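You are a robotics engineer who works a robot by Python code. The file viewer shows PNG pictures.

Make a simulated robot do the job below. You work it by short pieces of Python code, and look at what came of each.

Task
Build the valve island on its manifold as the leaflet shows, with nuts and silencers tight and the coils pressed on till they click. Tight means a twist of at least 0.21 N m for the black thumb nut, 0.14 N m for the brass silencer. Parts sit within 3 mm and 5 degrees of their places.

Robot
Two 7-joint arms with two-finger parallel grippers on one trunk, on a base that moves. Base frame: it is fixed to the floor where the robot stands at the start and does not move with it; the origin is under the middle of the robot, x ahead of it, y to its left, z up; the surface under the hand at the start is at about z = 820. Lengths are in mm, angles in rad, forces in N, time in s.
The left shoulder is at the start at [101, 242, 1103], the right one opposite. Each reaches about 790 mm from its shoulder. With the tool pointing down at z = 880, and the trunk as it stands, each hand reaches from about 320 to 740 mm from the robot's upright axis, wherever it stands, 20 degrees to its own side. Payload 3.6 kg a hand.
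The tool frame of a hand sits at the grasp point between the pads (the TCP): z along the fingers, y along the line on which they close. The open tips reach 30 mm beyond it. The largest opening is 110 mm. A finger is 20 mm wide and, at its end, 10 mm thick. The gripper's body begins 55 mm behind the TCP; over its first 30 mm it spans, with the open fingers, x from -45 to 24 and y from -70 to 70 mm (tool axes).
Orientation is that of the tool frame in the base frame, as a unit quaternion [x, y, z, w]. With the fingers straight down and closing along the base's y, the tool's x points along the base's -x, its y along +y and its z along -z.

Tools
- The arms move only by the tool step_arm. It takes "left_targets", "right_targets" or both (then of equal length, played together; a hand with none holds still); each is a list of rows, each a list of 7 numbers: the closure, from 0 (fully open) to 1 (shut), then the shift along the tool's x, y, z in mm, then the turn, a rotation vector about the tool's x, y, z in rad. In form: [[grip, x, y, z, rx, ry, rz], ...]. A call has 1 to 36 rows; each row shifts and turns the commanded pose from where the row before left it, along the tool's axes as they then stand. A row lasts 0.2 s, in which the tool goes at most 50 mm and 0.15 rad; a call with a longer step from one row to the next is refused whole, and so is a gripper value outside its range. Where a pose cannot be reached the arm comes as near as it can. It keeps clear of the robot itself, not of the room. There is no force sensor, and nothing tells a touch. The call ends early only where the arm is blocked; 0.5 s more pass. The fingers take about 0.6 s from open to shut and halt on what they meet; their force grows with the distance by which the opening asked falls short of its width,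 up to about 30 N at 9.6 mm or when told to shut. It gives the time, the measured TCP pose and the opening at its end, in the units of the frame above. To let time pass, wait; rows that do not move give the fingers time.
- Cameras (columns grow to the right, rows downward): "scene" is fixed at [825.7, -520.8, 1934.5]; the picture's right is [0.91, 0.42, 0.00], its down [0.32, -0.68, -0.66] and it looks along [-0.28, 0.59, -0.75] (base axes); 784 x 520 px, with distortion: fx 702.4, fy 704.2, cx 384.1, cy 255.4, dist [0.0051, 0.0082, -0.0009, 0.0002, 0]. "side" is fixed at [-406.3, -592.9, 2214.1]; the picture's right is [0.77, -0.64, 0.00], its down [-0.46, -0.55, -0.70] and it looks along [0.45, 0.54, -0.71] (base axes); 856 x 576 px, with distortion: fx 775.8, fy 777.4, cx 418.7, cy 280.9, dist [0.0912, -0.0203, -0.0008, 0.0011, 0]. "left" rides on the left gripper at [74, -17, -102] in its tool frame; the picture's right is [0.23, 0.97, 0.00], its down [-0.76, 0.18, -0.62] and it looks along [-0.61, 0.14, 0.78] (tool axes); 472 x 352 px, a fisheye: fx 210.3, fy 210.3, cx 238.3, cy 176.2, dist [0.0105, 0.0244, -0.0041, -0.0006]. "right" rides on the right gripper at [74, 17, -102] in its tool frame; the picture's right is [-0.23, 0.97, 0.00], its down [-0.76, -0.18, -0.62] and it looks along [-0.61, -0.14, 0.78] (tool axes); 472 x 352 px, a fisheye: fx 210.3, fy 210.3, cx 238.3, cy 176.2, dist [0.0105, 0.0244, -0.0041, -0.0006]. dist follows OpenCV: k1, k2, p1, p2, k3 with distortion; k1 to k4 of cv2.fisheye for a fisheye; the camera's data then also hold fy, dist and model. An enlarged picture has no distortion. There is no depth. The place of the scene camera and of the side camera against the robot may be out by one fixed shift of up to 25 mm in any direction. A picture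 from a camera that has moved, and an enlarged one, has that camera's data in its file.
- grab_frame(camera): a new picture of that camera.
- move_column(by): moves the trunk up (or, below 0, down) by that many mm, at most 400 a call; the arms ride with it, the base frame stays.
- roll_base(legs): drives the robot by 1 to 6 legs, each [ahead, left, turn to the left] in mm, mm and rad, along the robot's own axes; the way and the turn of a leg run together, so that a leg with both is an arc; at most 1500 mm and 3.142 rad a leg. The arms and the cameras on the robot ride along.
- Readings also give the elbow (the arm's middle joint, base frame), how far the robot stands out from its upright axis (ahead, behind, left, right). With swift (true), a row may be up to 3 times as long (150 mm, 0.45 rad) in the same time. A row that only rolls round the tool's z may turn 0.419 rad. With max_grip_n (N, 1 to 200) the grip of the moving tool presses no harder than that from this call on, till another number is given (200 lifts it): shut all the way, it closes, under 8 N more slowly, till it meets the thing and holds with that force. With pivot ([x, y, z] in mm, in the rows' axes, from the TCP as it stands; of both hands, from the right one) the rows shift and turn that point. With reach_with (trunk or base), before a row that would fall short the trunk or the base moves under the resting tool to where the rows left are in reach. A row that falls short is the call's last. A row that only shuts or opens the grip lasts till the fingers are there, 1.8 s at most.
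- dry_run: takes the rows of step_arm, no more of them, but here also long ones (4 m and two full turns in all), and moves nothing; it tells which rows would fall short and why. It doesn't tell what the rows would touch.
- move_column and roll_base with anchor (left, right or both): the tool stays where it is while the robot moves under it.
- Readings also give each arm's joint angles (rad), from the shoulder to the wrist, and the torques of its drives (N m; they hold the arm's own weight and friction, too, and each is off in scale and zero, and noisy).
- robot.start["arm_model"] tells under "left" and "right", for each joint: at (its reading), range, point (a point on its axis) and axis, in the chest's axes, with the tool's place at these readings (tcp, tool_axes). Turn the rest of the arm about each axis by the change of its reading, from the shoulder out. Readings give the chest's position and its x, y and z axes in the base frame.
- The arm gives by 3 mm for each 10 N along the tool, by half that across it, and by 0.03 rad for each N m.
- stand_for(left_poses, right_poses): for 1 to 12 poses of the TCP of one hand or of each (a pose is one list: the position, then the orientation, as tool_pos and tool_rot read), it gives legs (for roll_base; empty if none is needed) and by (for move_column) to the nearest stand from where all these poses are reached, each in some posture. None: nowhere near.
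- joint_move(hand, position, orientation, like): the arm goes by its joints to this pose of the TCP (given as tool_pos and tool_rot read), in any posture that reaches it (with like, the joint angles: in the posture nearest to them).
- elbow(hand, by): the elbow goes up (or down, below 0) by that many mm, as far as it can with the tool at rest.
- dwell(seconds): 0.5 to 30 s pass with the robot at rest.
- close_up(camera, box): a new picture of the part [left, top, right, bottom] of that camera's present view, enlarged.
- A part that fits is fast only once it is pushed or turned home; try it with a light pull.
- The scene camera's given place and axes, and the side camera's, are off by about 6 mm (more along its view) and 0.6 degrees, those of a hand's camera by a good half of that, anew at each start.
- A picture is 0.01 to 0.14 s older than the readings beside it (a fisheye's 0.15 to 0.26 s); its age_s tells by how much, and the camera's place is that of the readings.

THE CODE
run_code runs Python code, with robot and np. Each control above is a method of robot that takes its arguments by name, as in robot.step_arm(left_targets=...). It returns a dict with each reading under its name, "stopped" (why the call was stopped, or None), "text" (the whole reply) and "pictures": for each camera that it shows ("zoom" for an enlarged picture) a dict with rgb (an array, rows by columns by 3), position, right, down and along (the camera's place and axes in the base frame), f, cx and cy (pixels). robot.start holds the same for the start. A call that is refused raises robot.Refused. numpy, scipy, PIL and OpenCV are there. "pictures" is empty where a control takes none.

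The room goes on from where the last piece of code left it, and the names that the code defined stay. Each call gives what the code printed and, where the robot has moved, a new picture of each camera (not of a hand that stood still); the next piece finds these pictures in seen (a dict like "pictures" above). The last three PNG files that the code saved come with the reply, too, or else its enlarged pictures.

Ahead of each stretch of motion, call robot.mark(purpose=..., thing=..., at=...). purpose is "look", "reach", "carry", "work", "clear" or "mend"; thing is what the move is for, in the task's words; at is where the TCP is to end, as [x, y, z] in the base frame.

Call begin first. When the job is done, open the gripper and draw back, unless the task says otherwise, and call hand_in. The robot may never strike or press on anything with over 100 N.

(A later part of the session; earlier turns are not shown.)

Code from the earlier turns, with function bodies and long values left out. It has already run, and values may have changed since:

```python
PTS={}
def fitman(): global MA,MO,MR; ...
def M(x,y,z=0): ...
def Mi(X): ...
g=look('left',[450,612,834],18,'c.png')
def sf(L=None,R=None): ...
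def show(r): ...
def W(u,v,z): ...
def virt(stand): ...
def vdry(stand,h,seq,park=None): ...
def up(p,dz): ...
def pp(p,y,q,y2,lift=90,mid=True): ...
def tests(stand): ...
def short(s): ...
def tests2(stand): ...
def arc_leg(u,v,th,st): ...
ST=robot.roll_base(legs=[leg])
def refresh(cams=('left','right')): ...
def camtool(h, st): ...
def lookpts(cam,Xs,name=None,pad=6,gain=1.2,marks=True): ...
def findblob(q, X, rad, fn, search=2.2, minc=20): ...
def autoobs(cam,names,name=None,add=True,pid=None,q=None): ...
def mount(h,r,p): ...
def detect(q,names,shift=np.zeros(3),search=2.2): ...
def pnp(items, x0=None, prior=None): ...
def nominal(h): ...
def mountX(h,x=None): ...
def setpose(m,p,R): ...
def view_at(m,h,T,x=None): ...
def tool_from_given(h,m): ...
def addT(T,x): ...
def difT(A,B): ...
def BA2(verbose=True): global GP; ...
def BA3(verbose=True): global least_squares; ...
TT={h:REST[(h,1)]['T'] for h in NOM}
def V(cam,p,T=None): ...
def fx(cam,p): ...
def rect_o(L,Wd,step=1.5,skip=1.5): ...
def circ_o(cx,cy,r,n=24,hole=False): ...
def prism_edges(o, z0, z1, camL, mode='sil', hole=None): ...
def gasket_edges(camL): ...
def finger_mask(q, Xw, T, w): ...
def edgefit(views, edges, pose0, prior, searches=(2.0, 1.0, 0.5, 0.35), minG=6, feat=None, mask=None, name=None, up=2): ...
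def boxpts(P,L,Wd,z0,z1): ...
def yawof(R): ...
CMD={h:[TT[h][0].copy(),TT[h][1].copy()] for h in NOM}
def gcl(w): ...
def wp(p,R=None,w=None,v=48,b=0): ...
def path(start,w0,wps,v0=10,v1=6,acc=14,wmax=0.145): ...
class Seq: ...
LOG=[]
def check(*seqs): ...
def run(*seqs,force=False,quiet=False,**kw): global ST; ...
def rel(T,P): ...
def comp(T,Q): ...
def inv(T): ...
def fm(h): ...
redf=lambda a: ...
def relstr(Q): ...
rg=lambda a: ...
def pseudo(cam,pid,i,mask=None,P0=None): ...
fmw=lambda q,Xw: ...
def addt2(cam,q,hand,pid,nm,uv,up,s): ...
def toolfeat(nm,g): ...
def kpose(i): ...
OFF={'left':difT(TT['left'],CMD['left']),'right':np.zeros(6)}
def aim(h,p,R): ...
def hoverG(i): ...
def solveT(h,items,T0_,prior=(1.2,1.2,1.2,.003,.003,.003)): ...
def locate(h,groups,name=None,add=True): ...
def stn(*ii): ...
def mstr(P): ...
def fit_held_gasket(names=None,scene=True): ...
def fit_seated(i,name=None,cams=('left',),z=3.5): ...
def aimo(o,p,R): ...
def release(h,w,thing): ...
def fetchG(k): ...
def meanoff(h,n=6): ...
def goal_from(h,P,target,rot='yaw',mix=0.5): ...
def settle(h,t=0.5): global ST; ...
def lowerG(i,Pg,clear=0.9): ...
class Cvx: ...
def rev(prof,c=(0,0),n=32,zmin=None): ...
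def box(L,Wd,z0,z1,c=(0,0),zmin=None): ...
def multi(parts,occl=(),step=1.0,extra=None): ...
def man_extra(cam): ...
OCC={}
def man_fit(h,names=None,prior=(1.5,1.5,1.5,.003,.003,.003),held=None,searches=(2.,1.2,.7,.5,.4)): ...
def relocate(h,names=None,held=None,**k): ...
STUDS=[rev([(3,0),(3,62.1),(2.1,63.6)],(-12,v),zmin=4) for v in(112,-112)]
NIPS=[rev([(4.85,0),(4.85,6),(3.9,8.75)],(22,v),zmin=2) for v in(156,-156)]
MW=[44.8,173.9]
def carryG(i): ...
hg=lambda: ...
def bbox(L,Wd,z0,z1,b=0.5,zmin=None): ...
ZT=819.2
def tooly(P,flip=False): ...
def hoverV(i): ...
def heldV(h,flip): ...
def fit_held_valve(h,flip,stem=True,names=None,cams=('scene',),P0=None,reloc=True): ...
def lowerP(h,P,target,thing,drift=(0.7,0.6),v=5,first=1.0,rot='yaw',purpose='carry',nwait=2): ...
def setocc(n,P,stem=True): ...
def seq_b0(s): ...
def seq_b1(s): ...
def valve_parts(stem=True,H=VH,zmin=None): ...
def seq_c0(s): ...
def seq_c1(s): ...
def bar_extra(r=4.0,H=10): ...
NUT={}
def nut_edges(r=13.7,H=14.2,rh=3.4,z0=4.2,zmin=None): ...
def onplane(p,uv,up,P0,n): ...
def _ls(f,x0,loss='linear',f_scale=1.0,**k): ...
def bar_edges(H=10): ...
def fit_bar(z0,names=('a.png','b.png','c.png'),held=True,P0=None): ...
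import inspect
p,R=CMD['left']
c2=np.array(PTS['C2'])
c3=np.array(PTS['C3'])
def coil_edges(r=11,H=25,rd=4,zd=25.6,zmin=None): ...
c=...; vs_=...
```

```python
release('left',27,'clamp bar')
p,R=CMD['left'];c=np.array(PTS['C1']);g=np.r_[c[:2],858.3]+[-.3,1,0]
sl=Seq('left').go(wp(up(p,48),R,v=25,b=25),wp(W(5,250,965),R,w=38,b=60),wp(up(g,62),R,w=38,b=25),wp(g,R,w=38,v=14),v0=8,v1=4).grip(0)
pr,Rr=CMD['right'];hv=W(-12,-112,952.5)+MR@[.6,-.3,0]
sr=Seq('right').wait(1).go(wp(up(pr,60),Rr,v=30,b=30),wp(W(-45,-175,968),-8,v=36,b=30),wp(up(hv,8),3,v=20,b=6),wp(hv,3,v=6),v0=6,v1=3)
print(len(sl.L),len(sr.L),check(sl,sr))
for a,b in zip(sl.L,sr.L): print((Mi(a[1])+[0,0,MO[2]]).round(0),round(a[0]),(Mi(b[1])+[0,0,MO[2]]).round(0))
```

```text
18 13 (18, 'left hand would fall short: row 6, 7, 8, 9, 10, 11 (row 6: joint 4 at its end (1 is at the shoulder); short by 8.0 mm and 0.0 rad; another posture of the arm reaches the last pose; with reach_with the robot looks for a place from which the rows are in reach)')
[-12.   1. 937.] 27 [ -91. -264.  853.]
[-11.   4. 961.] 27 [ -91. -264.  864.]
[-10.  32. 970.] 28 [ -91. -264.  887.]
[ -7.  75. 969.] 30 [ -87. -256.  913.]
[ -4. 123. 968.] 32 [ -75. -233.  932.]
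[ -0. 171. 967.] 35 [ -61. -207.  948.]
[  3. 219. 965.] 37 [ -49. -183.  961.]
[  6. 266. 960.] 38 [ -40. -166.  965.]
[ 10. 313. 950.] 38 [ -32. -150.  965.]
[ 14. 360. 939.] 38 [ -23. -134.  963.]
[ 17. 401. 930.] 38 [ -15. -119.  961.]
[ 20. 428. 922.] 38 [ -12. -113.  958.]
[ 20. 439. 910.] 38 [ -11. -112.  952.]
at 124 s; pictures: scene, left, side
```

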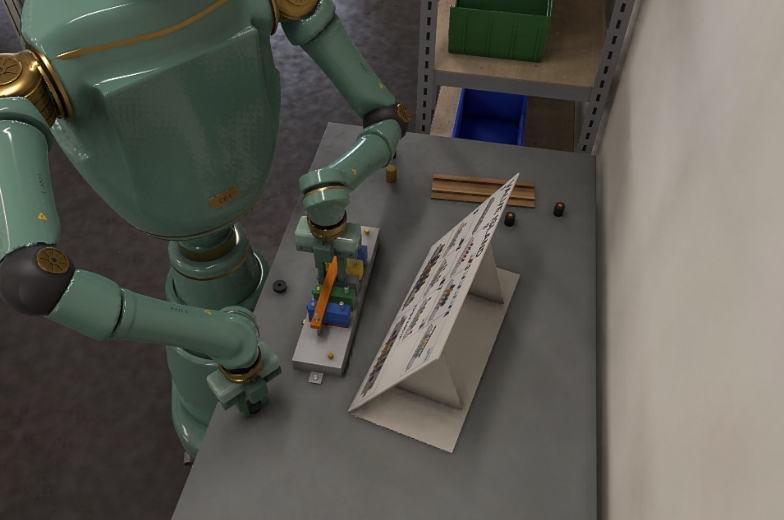

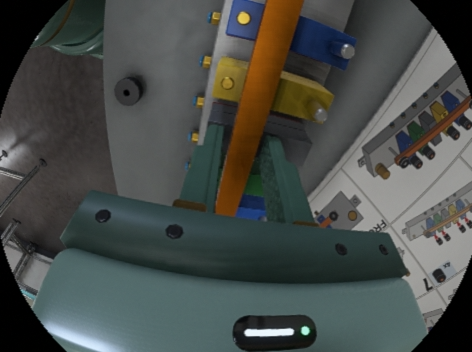

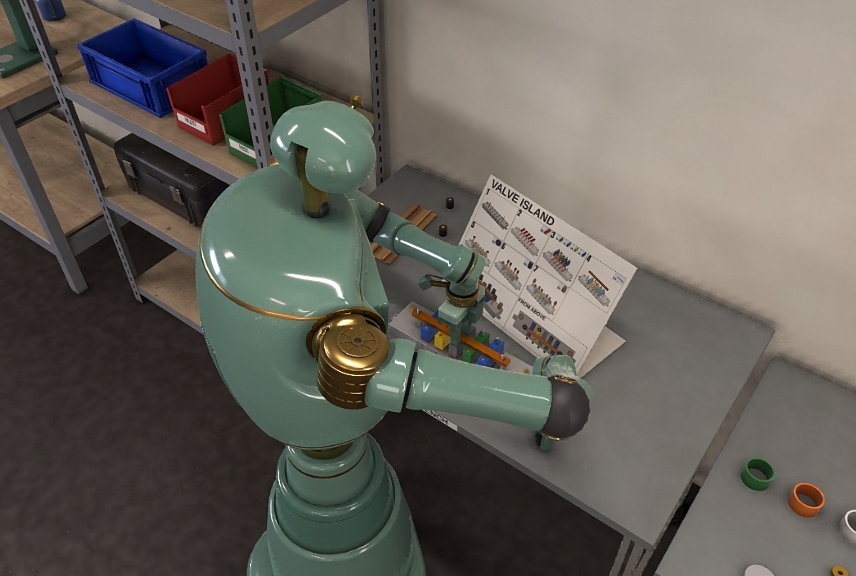

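```python
sl=Seq('left').go(wp(up(p,46),R,v=25,b=22),wp(W(55,150,962),R,w=34,b=50),wp(W(70,300,940),R,w=38,b=60),wp(up(g,52),R,w=38,b=25),wp(g,R,w=38,v=14),v0=8,v1=4).grip(0)
n,txt=check(sl,sr);print(n,txt)
for a in sl.L: print((Mi(a[1])+[0,0,MO[2]]).round(0),round(a[0]))
if txt.startswith('every'):
    robot.mark(purpose='carry',thing='black thumb nut (the other hand reaches for a coil)',at=list(map(float,hv)))
    run(sl,sr)
```

```text
18 every row is in reach
[-12.   1. 936.] 27
[-10.   4. 960.] 27
[  1.  28. 967.] 28
[ 18.  67. 965.] 30
[ 37. 110. 964.] 32
[ 52. 154. 960.] 34
[ 60. 200. 955.] 35
[ 65. 246. 948.] 37
[ 64. 293. 940.] 38
[ 56. 338. 932.] 38
[ 42. 381. 923.] 38
[ 30. 415. 916.] 38
[ 23. 434. 907.] 38
[ 21. 440. 895.] 38
[ 21. 442. 882.] 38
[ 21. 442. 868.] 38
[ 21. 442. 858.] 38
[ 21. 442. 858.] 0
left 18 rows t 128.3 uvz [ 20.6 441.6 858.3] read-cmd [-1.6 -0.7 -1.5] [-0.    0.    0.11] given-cmd [ 0.2  0.3 -2. ] w 21.2
   q [-0.21  1.73 -1.21  2.13  0.34 -0.48  0.65] tq [ 0.9  13.27  1.13  1.75  0.06  0.04 -0.06] elb [  58.  521. 1324.]
right 18 rows t 128.3 uvz [ -11.4 -112.3  952.5] read-cmd [-0.6 -1.1 -1.7] [0.23 0.12 0.09] given-cmd [-1.5 -1.5 -2.4] w 26.5
   q [ 1.66  0.04 -2.13  1.58 -1.87  1.18 -2.42] tq [14.42  0.17  6.42 -0.78 -0.05  0.02 -0.01] elb [-192. -281. 1295.]
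at 128 s; pictures: scene, right, left, side
```

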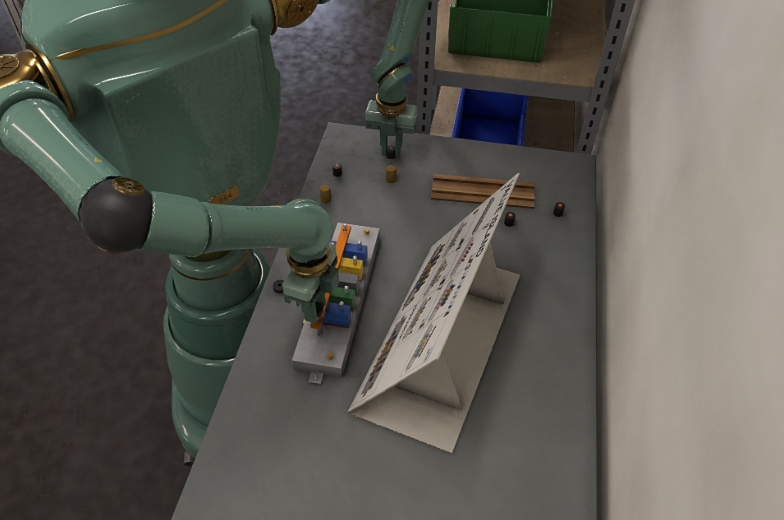

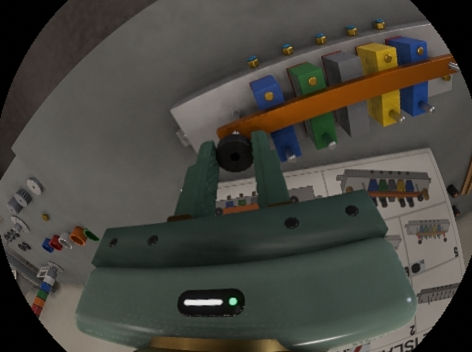

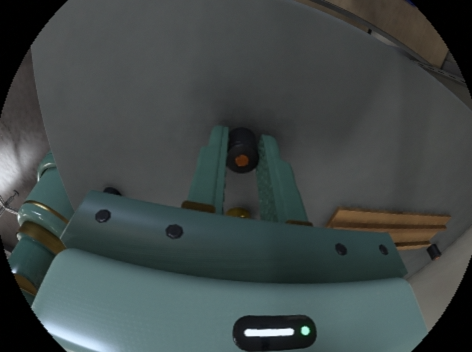

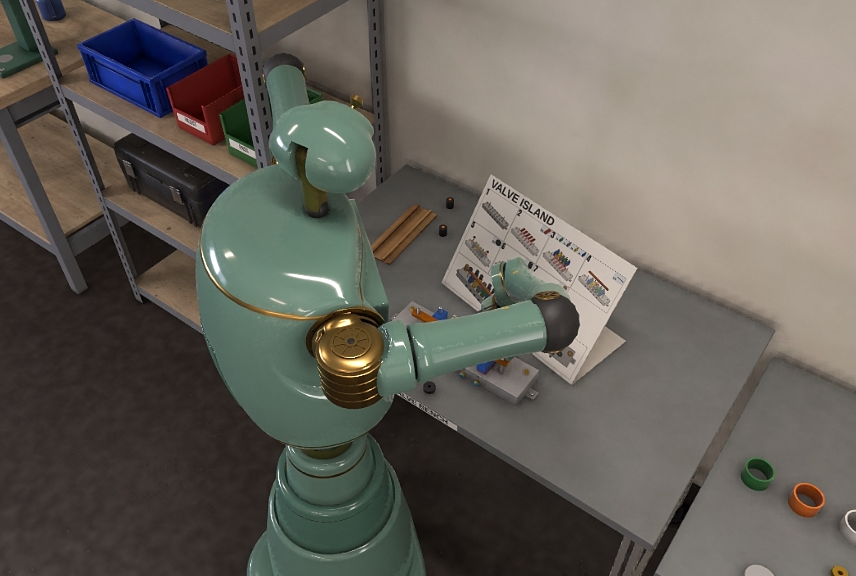

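```python
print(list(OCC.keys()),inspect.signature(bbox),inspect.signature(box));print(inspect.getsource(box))
Pbar,vs_=fit_bar(38.3,names=None or ('x.png','y.png','z.png'),held=False)
Xs=boxpts((M(-12,-112,60),MR),50,50,-14,26)
a=lookpts('right',Xs,'a.png',pad=2,gain=2.2,marks=False)
b=lookpts('scene',Xs,'b.png',pad=2,gain=2,marks=False)
c=lookpts('side',Xs,'c.png',pad=2,gain=2,marks=False)
```

```text
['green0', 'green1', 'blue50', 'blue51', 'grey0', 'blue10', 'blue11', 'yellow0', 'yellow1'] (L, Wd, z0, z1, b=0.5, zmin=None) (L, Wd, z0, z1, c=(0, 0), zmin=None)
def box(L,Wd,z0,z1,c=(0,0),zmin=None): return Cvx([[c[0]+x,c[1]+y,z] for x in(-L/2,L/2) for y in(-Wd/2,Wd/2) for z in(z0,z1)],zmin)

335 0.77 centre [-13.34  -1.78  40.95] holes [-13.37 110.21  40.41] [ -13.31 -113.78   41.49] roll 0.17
at 128 s; pictures: a.png, b.png, c.png
```

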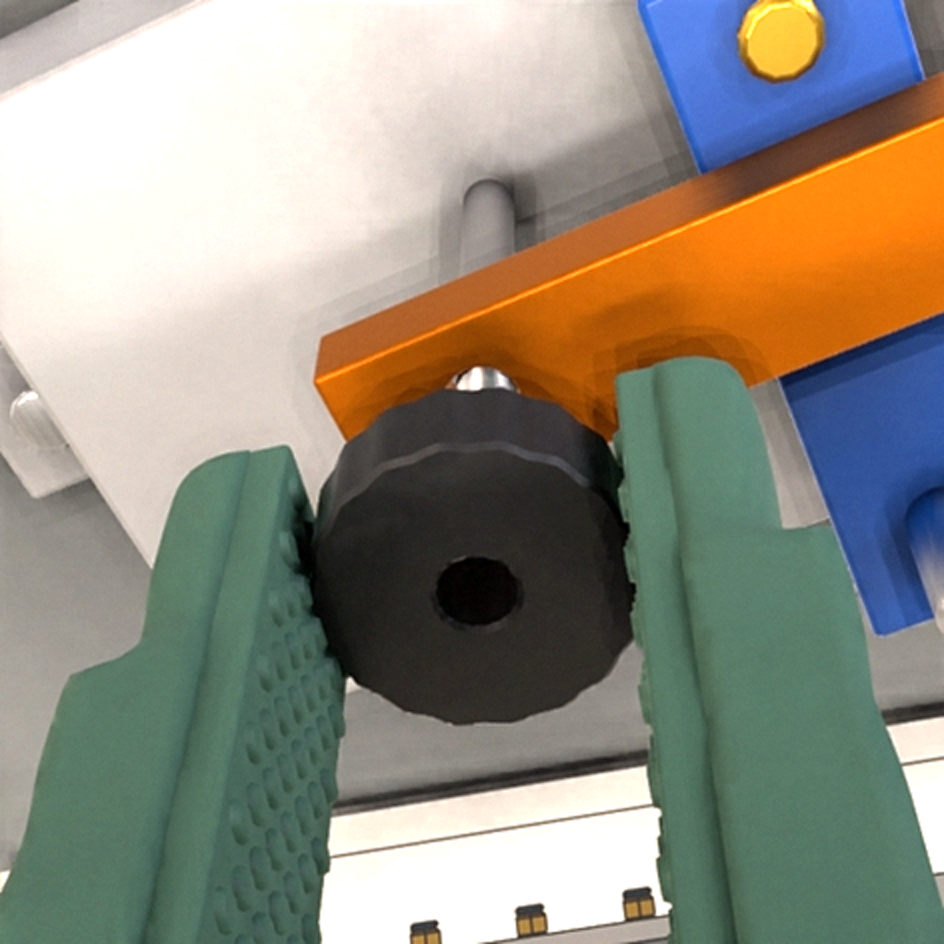

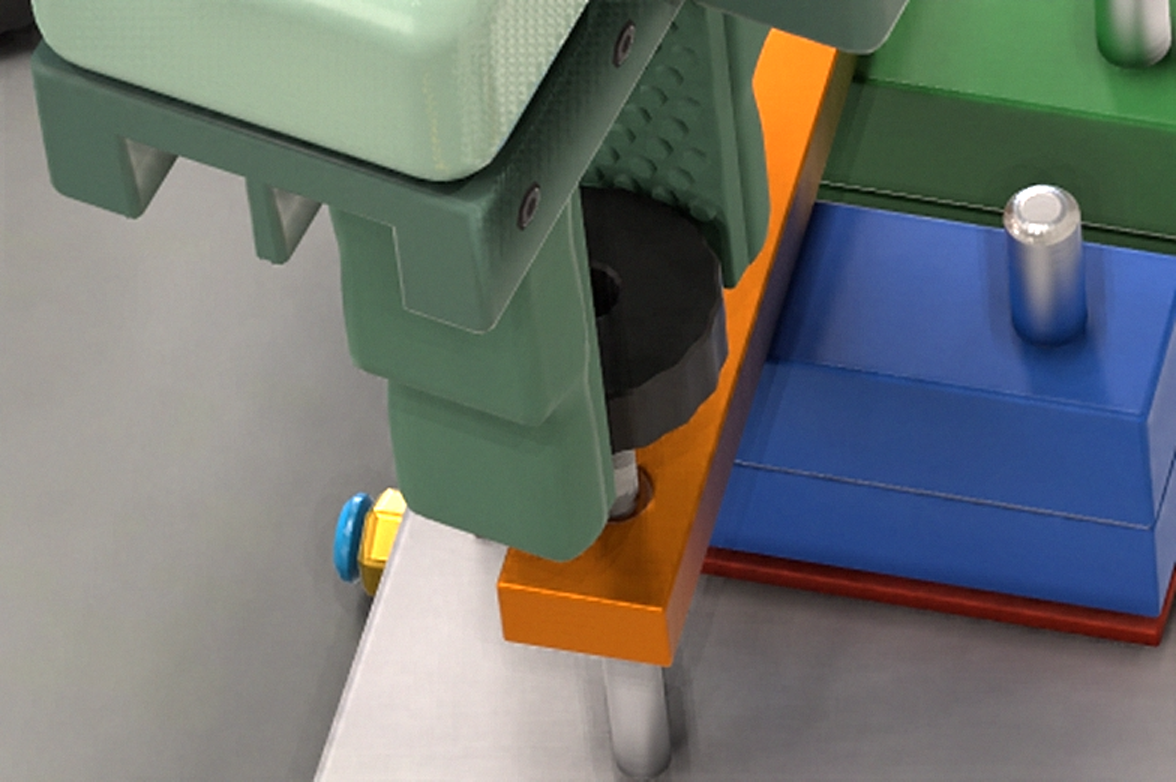

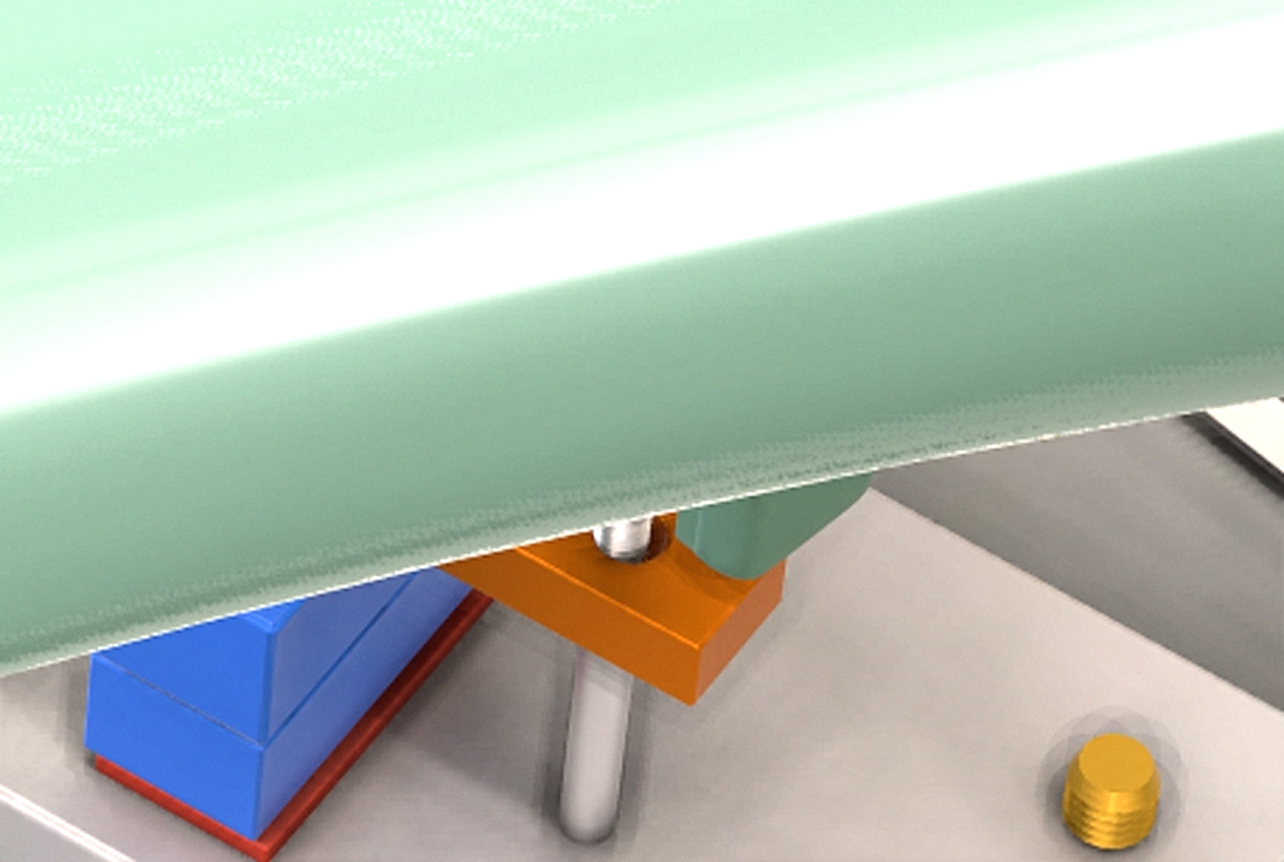

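```python
OCC['bar']=box(18,252,38.4,48.4,c=(-11.6,-.6))
def nutcvx(h,zt=18,r=14.2):
    c=Mi(TT[h][0]);return rev([(r,c[2]-zt-14.2),(r,c[2]-zt)],c=c[:2])
relocate('right',['x.png','y.png','z.png'],held=[nutcvx('right')])
def nut_top(r=13.72,H=14.2,rh=3.45,z0=4.2):
    return multi([rev([(r,z0),(r,H)],n=40)],step=.8,extra=lambda cam:[prism_edges(circ_o(0,0,rh,24,True),0,H+.001,cam,mode='top')])
def fit_nut(h,z0=32,cams=('scene',),names=None,P0=None,prior=(1.5,1.5,1.5,.01,.01,1e-4),searches=(1.5,1,.6,.4)):
    T_=TT[h];P0=(T_[0]+T_[1]@[0,0,z0],np.eye(3)) if P0 is None else P0
    Xs=boxpts((P0[0],MR),36,36,-2,18);vs_=[lookpts(k,Xs,pad=2) for k in(h,)+tuple(cams)]
    msk=lambda q,Xw:finger_mask(q,Xw,TT[h],ST[h+'_grip_width']-.6)
    P,inf=edgefit(vs_,nut_top(),P0,prior,searches=searches,minG=2,mask=msk,name=names,feat=lambda im:np.sqrt(np.asarray(im,float))*14)
    print(inf['n'],inf['inl'],inf['sd'][:3],'nut base',Mi(P[0]).round(2),'axis',(P[1][:,2]@MR).round(3),'in tool',((P[0]-T_[0])@T_[1]).round(2))
    return P
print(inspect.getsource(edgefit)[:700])
```

```text
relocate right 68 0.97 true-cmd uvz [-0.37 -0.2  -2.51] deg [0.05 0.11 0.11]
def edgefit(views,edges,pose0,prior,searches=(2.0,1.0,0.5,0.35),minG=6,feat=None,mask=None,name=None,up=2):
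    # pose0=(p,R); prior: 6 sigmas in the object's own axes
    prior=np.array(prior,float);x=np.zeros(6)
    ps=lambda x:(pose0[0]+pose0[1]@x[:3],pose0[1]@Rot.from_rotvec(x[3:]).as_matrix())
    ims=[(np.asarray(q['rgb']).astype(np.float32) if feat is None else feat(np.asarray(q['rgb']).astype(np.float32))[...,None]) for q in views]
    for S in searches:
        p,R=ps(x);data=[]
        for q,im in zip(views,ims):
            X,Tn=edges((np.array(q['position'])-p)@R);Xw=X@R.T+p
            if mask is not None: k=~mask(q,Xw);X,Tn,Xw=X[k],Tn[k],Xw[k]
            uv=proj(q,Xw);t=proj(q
at 128 s; pictures: x.png, y.png
```

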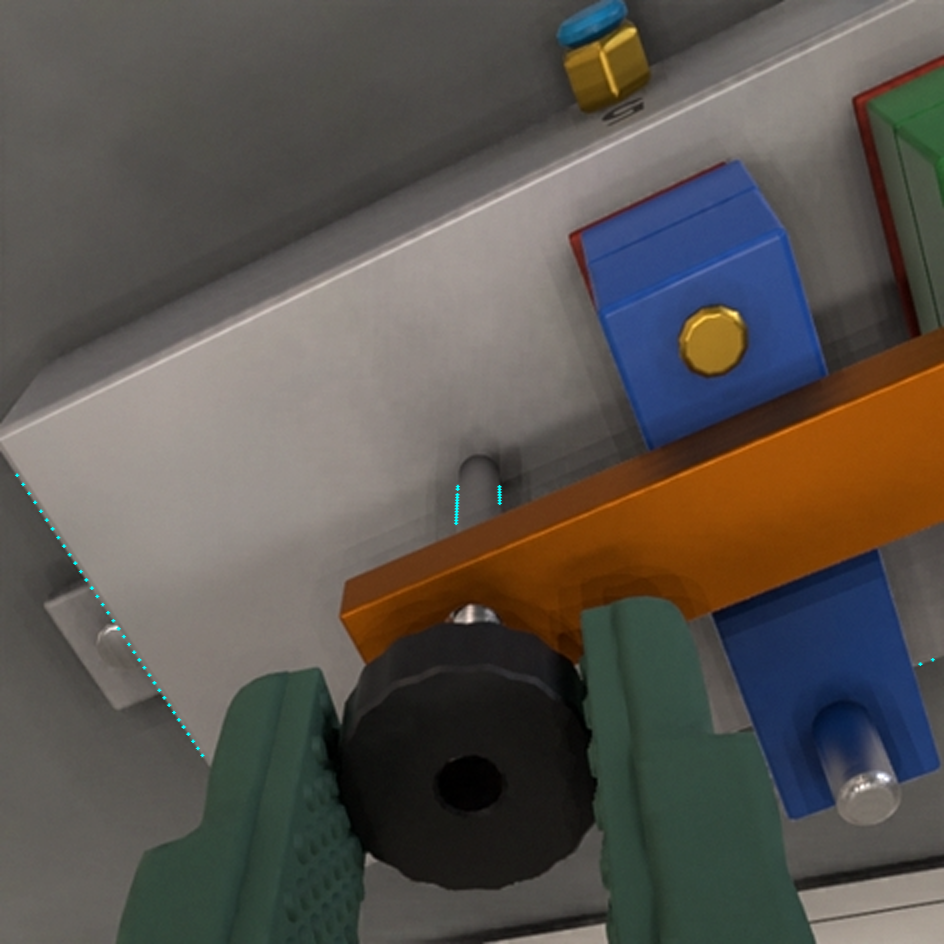

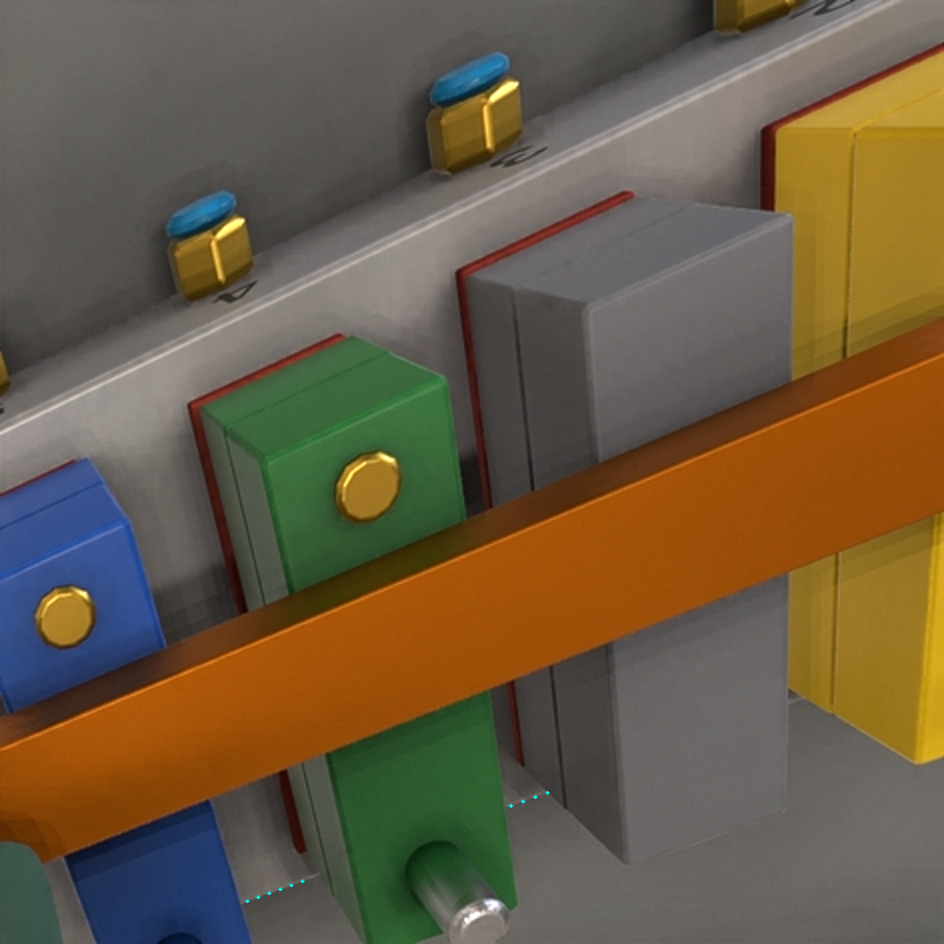

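```python
stem_prof=[(3.95,38.2),(3.95,56.3),(2.5,57.8)]
STEM={}
for v in(76.6,37.4,-38.7,-75.4):
    vs_=[lookpts(k,boxpts((M(25,v,48),MR),20,20,-12,12),pad=2) for k in('scene',)]
    P,inf=edgefit(vs_,multi([rev(stem_prof,zmin=41)],step=.6),(M(25.3,v,0),MR),[1,1,.05,1e-5,1e-5,1e-5],searches=(1.2,.7,.4),minG=3,name=f's{int(abs(v))}.png')
    print(v,inf['n'],inf['inl'],Mi(P[0]).round(2));STEM[v]=Mi(P[0])[:2]
```

```text
76.6 69 0.97 [25.39 77.14  0.  ]
37.4 69 0.97 [25.03 37.66  0.  ]
-38.7 69 0.9 [ 25.91 -36.98   0.  ]
-75.4 65 0.89 [ 25.69 -75.02   0.  ]
at 128 s; pictures: s37.png, s38.png, s75.png
```

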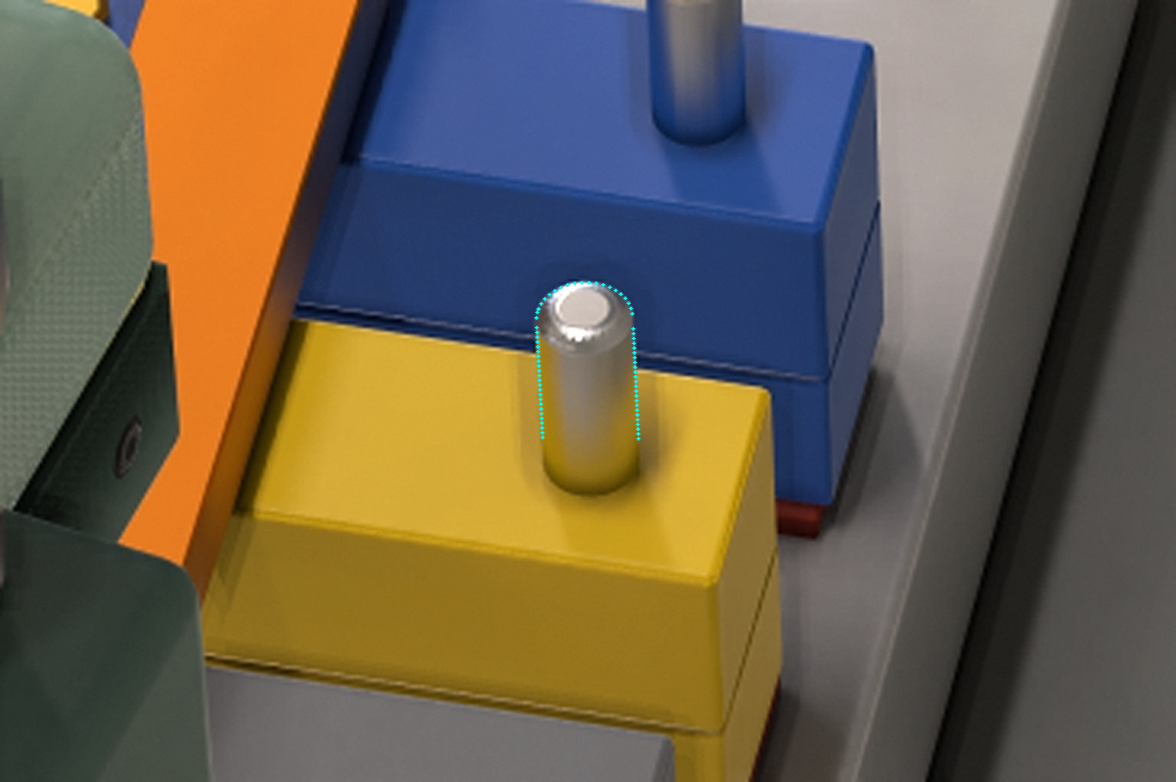

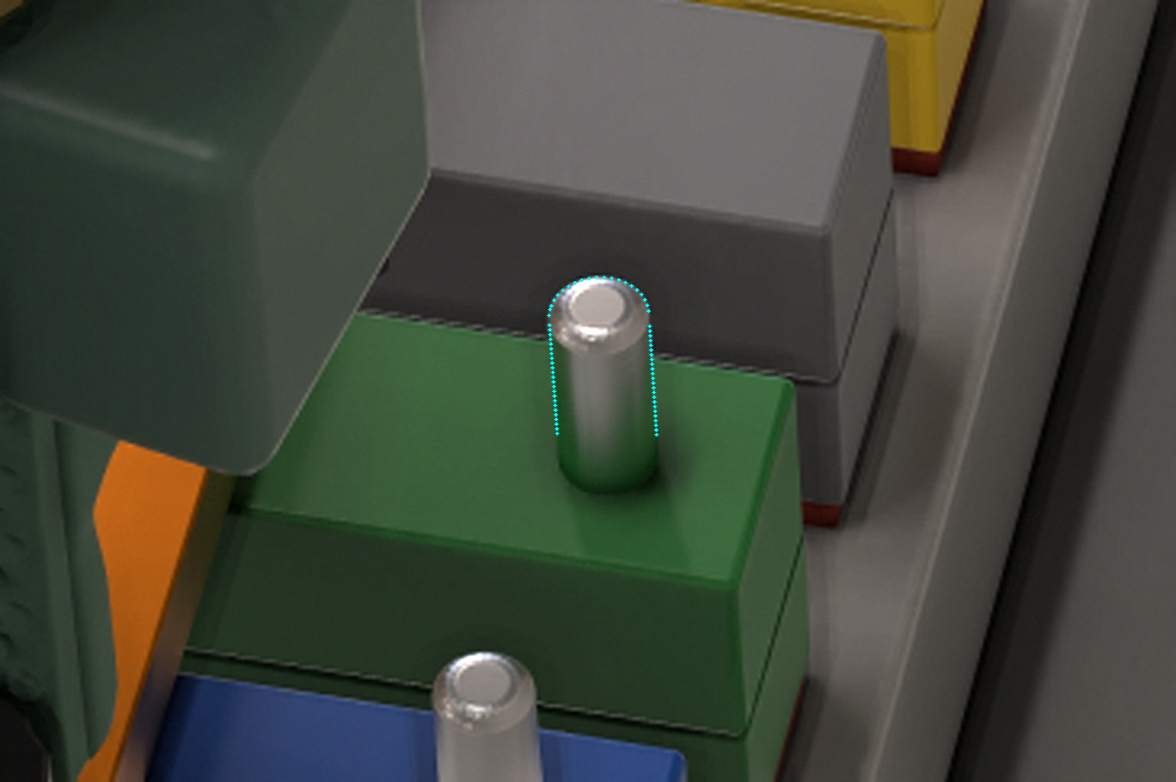

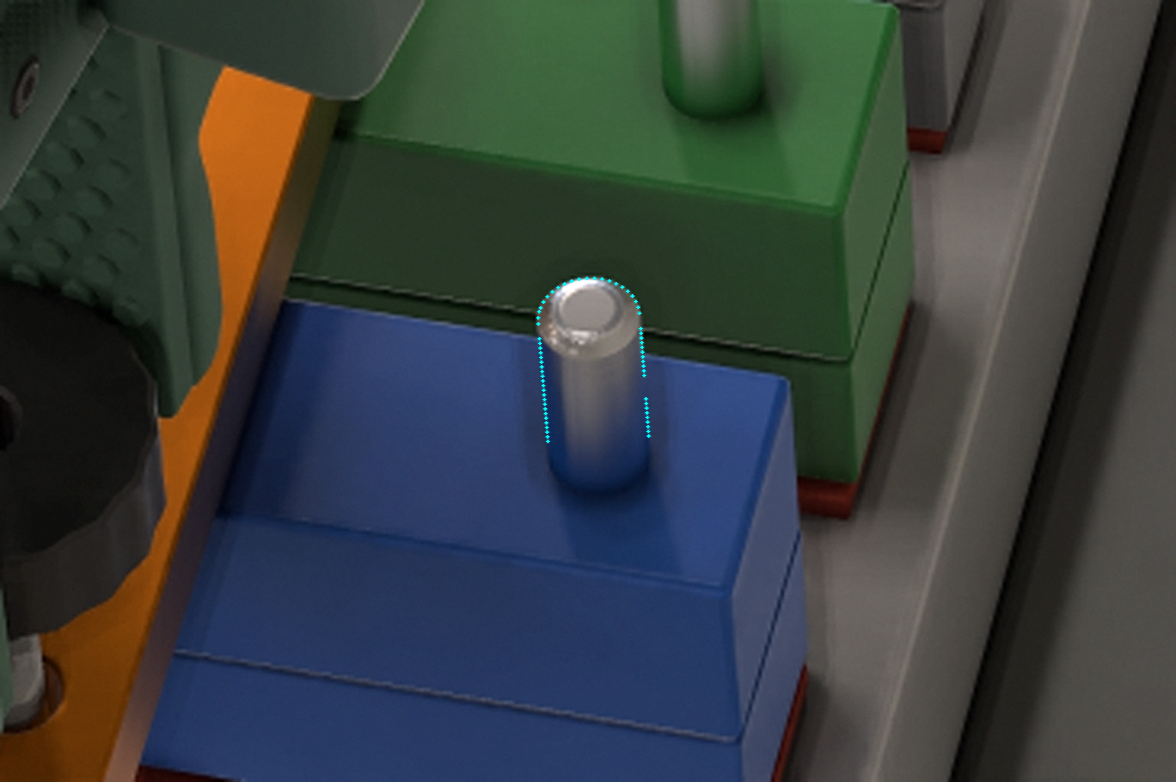

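```python
def stems(): return [rev([(3.95,38.2),(3.95,56.3),(2.5,57.8)],c=c,zmin=41) for c in STEM.values()]
def man_top(cam):
    v=np.arange(-170,171,1.5);u=np.arange(-42,43,1.);out=[]
    for s in(-1,1):
        out.append((np.c_[np.full(len(v),s*(MW[0]-(0 if s*cam[0]<45 else .35))),v,np.full(len(v),-.3)],np.tile([0,1.,0],(len(v),1))))
        out.append((np.c_[u,np.full(len(u),s*(MW[1]-(0 if s*cam[1]<175 else .35))),np.full(len(u),-.3)],np.tile([1.,0,0],(len(u),1))))
    return out
VB={k:v for k,v in OCC.items() if k.endswith('0')}
def relocate2(h,names=None,held=(),extra_parts=(),prior=(1.5,1.5,1.5,.003,.003,.003),searches=(2.,1.2,.7,.5,.4),usestems=None,top=False):
    c=Mi(TT[h][0]);vs_=[]
    for v0,v1 in((c[1]-45,c[1]+45),(c[1]+45,min(c[1]+130,176)),(max(c[1]-130,-176),c[1]-45)):
        if v1-v0>15: vs_.append(lookpts(h,[M(u,v,z) for u in(-46,40) for v in(v0,v1) for z in(0,58)],pad=3))
    occ=list(VB.values())+[OCC['bar']]+list(held)+list(XOCC.values())
    parts=STUDS+[n for i,n in enumerate(NIPS)]+(stems() if usestems is None else usestems)+list(extra_parts)
    Pm,inf=edgefit(vs_,multi(parts,occ,step=.6,extra=man_top if top else man_extra),(MO,MR),prior,searches=searches,minG=3,mask=fm(h),name=names)
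    TT[h]=comp((MO,MR),rel(Pm,TT[h]));o=difT(TT[h],CMD[h]);OFF[h]=o;[l for l in LOG if l['h']==h][-1]['true']=TT[h]
    print('relocate',h,inf['n'],inf['inl'],inf['sd'][:3],'true-cmd uvz',(o[:3]@MR).round(2),'deg',np.degrees(o[3:]@MR).round(2))
XOCC={}
print(list(VB))
relocate2('right',['x.png','y.png','z.png'],held=[nutcvx('right')])
def fit_nut(h,z0=32,cams=('scene',),names=None,P0=None,prior=(1.5,1.5,1.5,.01,.01,1e-4),searches=(1.5,1,.6,.4)):
    T_=TT[h];P0=(T_[0]+T_[1]@[0,0,z0],np.eye(3)) if P0 is None else P0
    Xs=boxpts((P0[0],MR),36,36,-2,18);vs_=[lookpts(k,Xs,pad=2) for k in(h,)+tuple(cams)]
    msk=lambda q,Xw:finger_mask(q,Xw,TT[h],ST[h+'_grip_width']-.6)
    P,inf=edgefit(vs_,nut_top(),P0,prior,searches=searches,minG=2,mask=msk,name=names,feat=lambda im:np.sqrt(im.mean(2))*14)
    print(inf['n'],inf['inl'],inf['sd'][:3],'nut base',Mi(P[0]).round(2),'axis',(P[1][:,2]@MR).round(3),'in tool',((P[0]-T_[0])@T_[1]).round(2))
    return P
Pn=fit_nut('right',names=['a.png','b.png'])
```

```text
['green0', 'blue50', 'grey0', 'blue10', 'yellow0']
relocate right 406 0.88 [0.035 0.013 0.047] true-cmd uvz [-0.67 -0.   -1.  ] deg [ 0.26  0.53 -0.13]
numpy/_core/fromnumeric.py:3860: RuntimeWarning: Mean of empty slice.
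  return _methods._mean(a, axis=axis, dtype=dtype,
numpy/_core/_methods.py:144: RuntimeWarning: invalid value encountered in scalar divide
  ret = ret.dtype.type(ret / rcount)
Traceback (most recent call last):
  File "code88", line 28, in <module>
    Pn=fit_nut('right',names=['a.png','b.png'])
  File "code88", line 25, in fit_nut
    P,inf=edgefit(vs_,nut_top(),P0,prior,searches=searches,minG=2,mask=msk,name=names,feat=lambda im:np.sqrt(im.mean(2))*14)
          ~~~~~~~^^^^^^^^^^^^^^^^^^^^^^^^^^^^^^^^^^^^^^^^^^^^^^^^^^^^^^^^^^^^^^^^^^^^^^^^^^^^^^^^^^^^^^^^^^^^^^^^^^^^^^^^^^^
  File "code33", line 65, in edgefit
    s=np.arange(-Sp-3,Sp+3.01,.25);UV=uv[:,None]+n[:,None]*s[None,:,None]
ValueError: arange: cannot compute length
at 128 s; pictures: x.png, y.png, z.png
```

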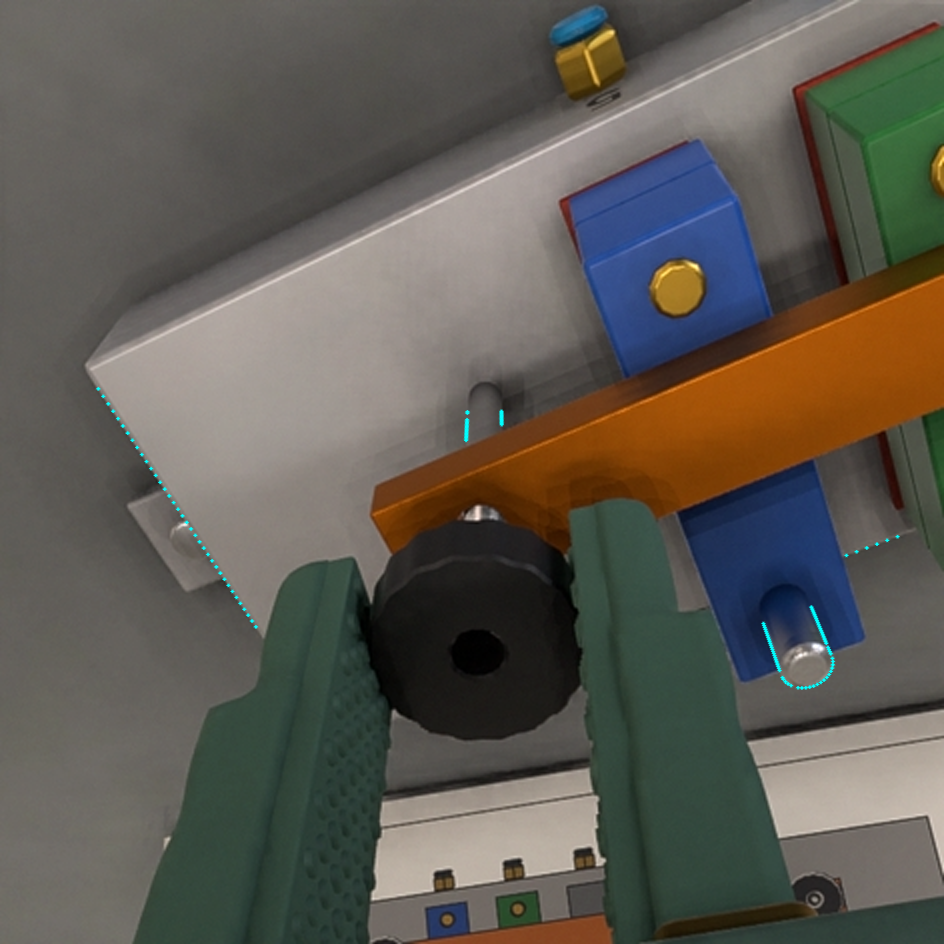

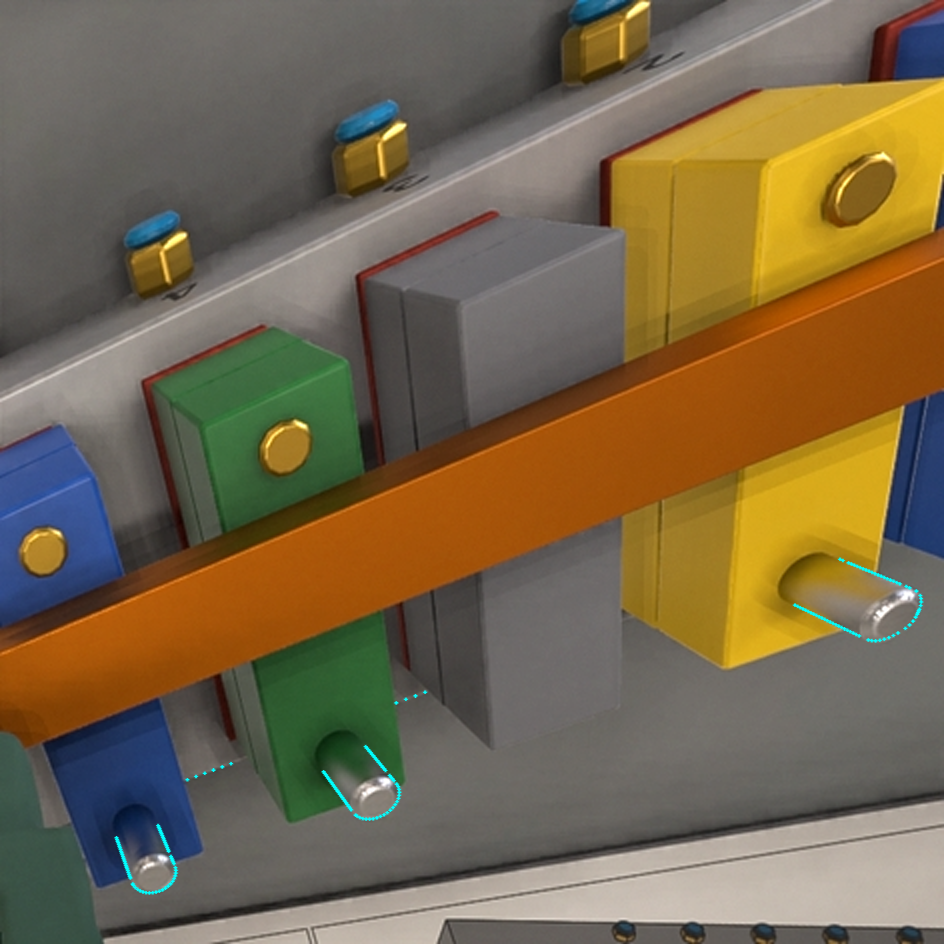

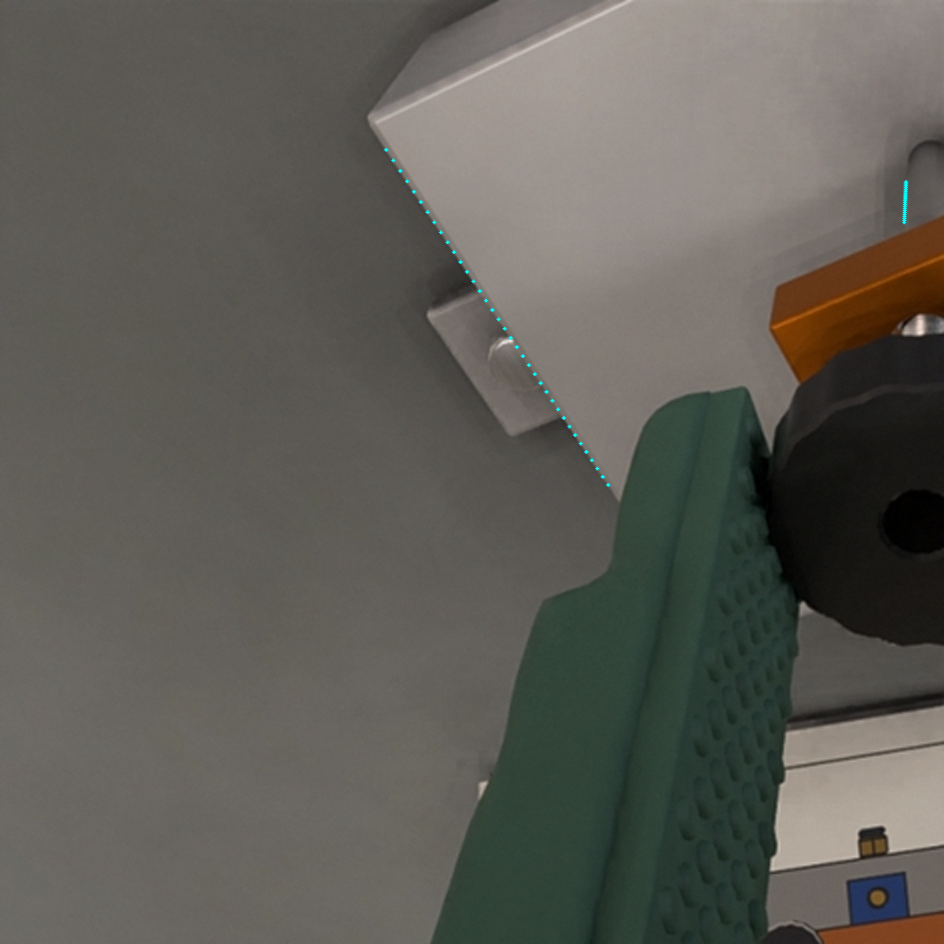

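```python
def tips_mask(q,Xw,T,w):
    o=(np.array(q['position'])-T[0])@T[1];X=(Xw-T[0])@T[1];hid=np.zeros(len(X),bool)
    for lo,hi in [([-11,w/2+.3,-56],[11,w/2+11,30.3]),([-11,-w/2-11,-56],[11,-w/2-.3,30.3]),([-11.5,w/2+.3,-56],[11.5,w/2+16,4]),([-11.5,-w/2-16,-56],[11.5,-w/2-.3,4])]:
        d=X-o;d=np.where(np.abs(d)<1e-9,1e-9,d);t1=(np.array(lo)-o)/d;t2=(np.array(hi)-o)/d
        a=np.minimum(t1,t2).max(1);b=np.maximum(t1,t2).min(1);hid|=(a<b)&(a<1.002)&(b>0)
    return hid
def fit_nut(h,z0=32,cams=('scene',),names=None,P0=None,prior=(1.5,1.5,1.5,.01,.01,1e-4),searches=(1.5,1,.6,.4),own=True):
    T_=TT[h];P0=(T_[0]+T_[1]@[0,0,z0],np.eye(3)) if P0 is None else P0
    Xs=boxpts((P0[0],MR),36,36,-2,18);vs_=[lookpts(k,Xs,pad=2) for k in((h,) if own else ())+tuple(cams)]
    msk=lambda q,Xw:tips_mask(q,Xw,TT[h],ST[h+'_grip_width']-.6)
    P,inf=edgefit(vs_,nut_top(),P0,prior,searches=searches,minG=2,mask=msk,name=names,feat=lambda im:np.sqrt(im.mean(2))*14)
    print(inf['n'],inf['inl'],inf['sd'][:3],'nut base',Mi(P[0]).round(2),'axis',(P[1][:,2]@MR).round(3),'in tool',((P[0]-T_[0])@T_[1]).round(2))
    return P
Pn=fit_nut('right',names=['a.png','b.png'])
_=fit_nut('right',cams=())
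```

```text
159 0.57 [0.043 0.053 0.031] nut base [ -11.91 -112.4    68.1 ] axis [0.009 0.002 1.   ] in tool [-0.5  -0.15 32.11]
98 0.76 [0.108 0.058 0.138] nut base [ -11.06 -112.87   66.73] axis [0.009 0.001 1.   ] in tool [-1.43 -0.46 33.47]
at 128 s; pictures: a.png, b.png
```

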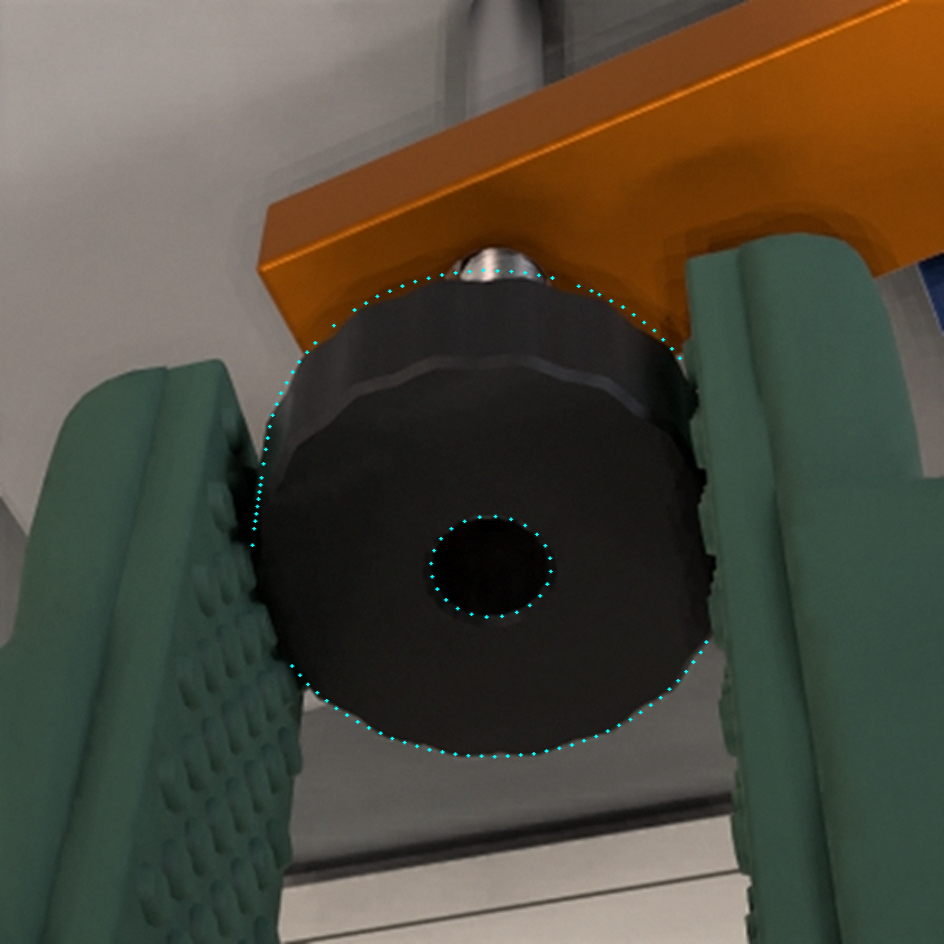

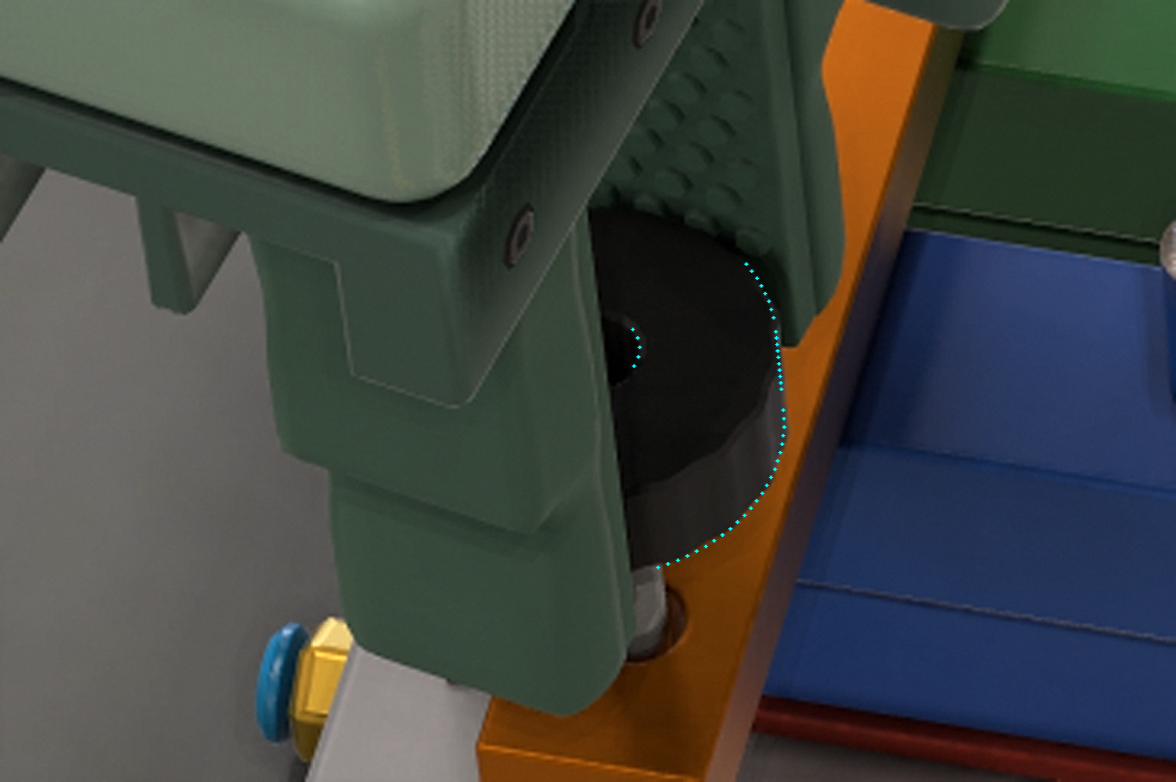

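```python
p,R=CMD['right'];pd=p+MR@[0,0.3,-8.0]
robot.mark(purpose='carry',thing='black thumb nut',at=list(map(float,pd)))
run(Seq('right').go(wp(pd,R,v=3.5),v0=3,v1=2).wait(1))
relocate2('right',held=[nutcvx('right')])
Pn=fit_nut('right',names=['a.png','b.png'])
```

```text
right 4 rows t 129.1 uvz [ -11.4 -112.   944.5] read-cmd [-0.4 -0.8  0.4] [0.23 0.12 0.09] given-cmd [-0.5 -1.1 -0.8] w 26.5
   q [ 1.64  0.04 -2.14  1.57 -1.88  1.17 -2.42] tq [14.5  -0.02  6.5  -0.83 -0.14 -0.07  0.03] elb [-194. -276. 1291.]
relocate right 412 0.9 [0.035 0.012 0.039] true-cmd uvz [-0.93  0.27  1.24] deg [ 0.23  0.52 -0.18]
164 0.62 [0.037 0.048 0.028] nut base [ -11.56 -112.19   61.33] axis [0.017 0.002 1.   ] in tool [-1.17 -0.39 33.11]
at 129 s; pictures: scene, right, side, a.png, b.png
```

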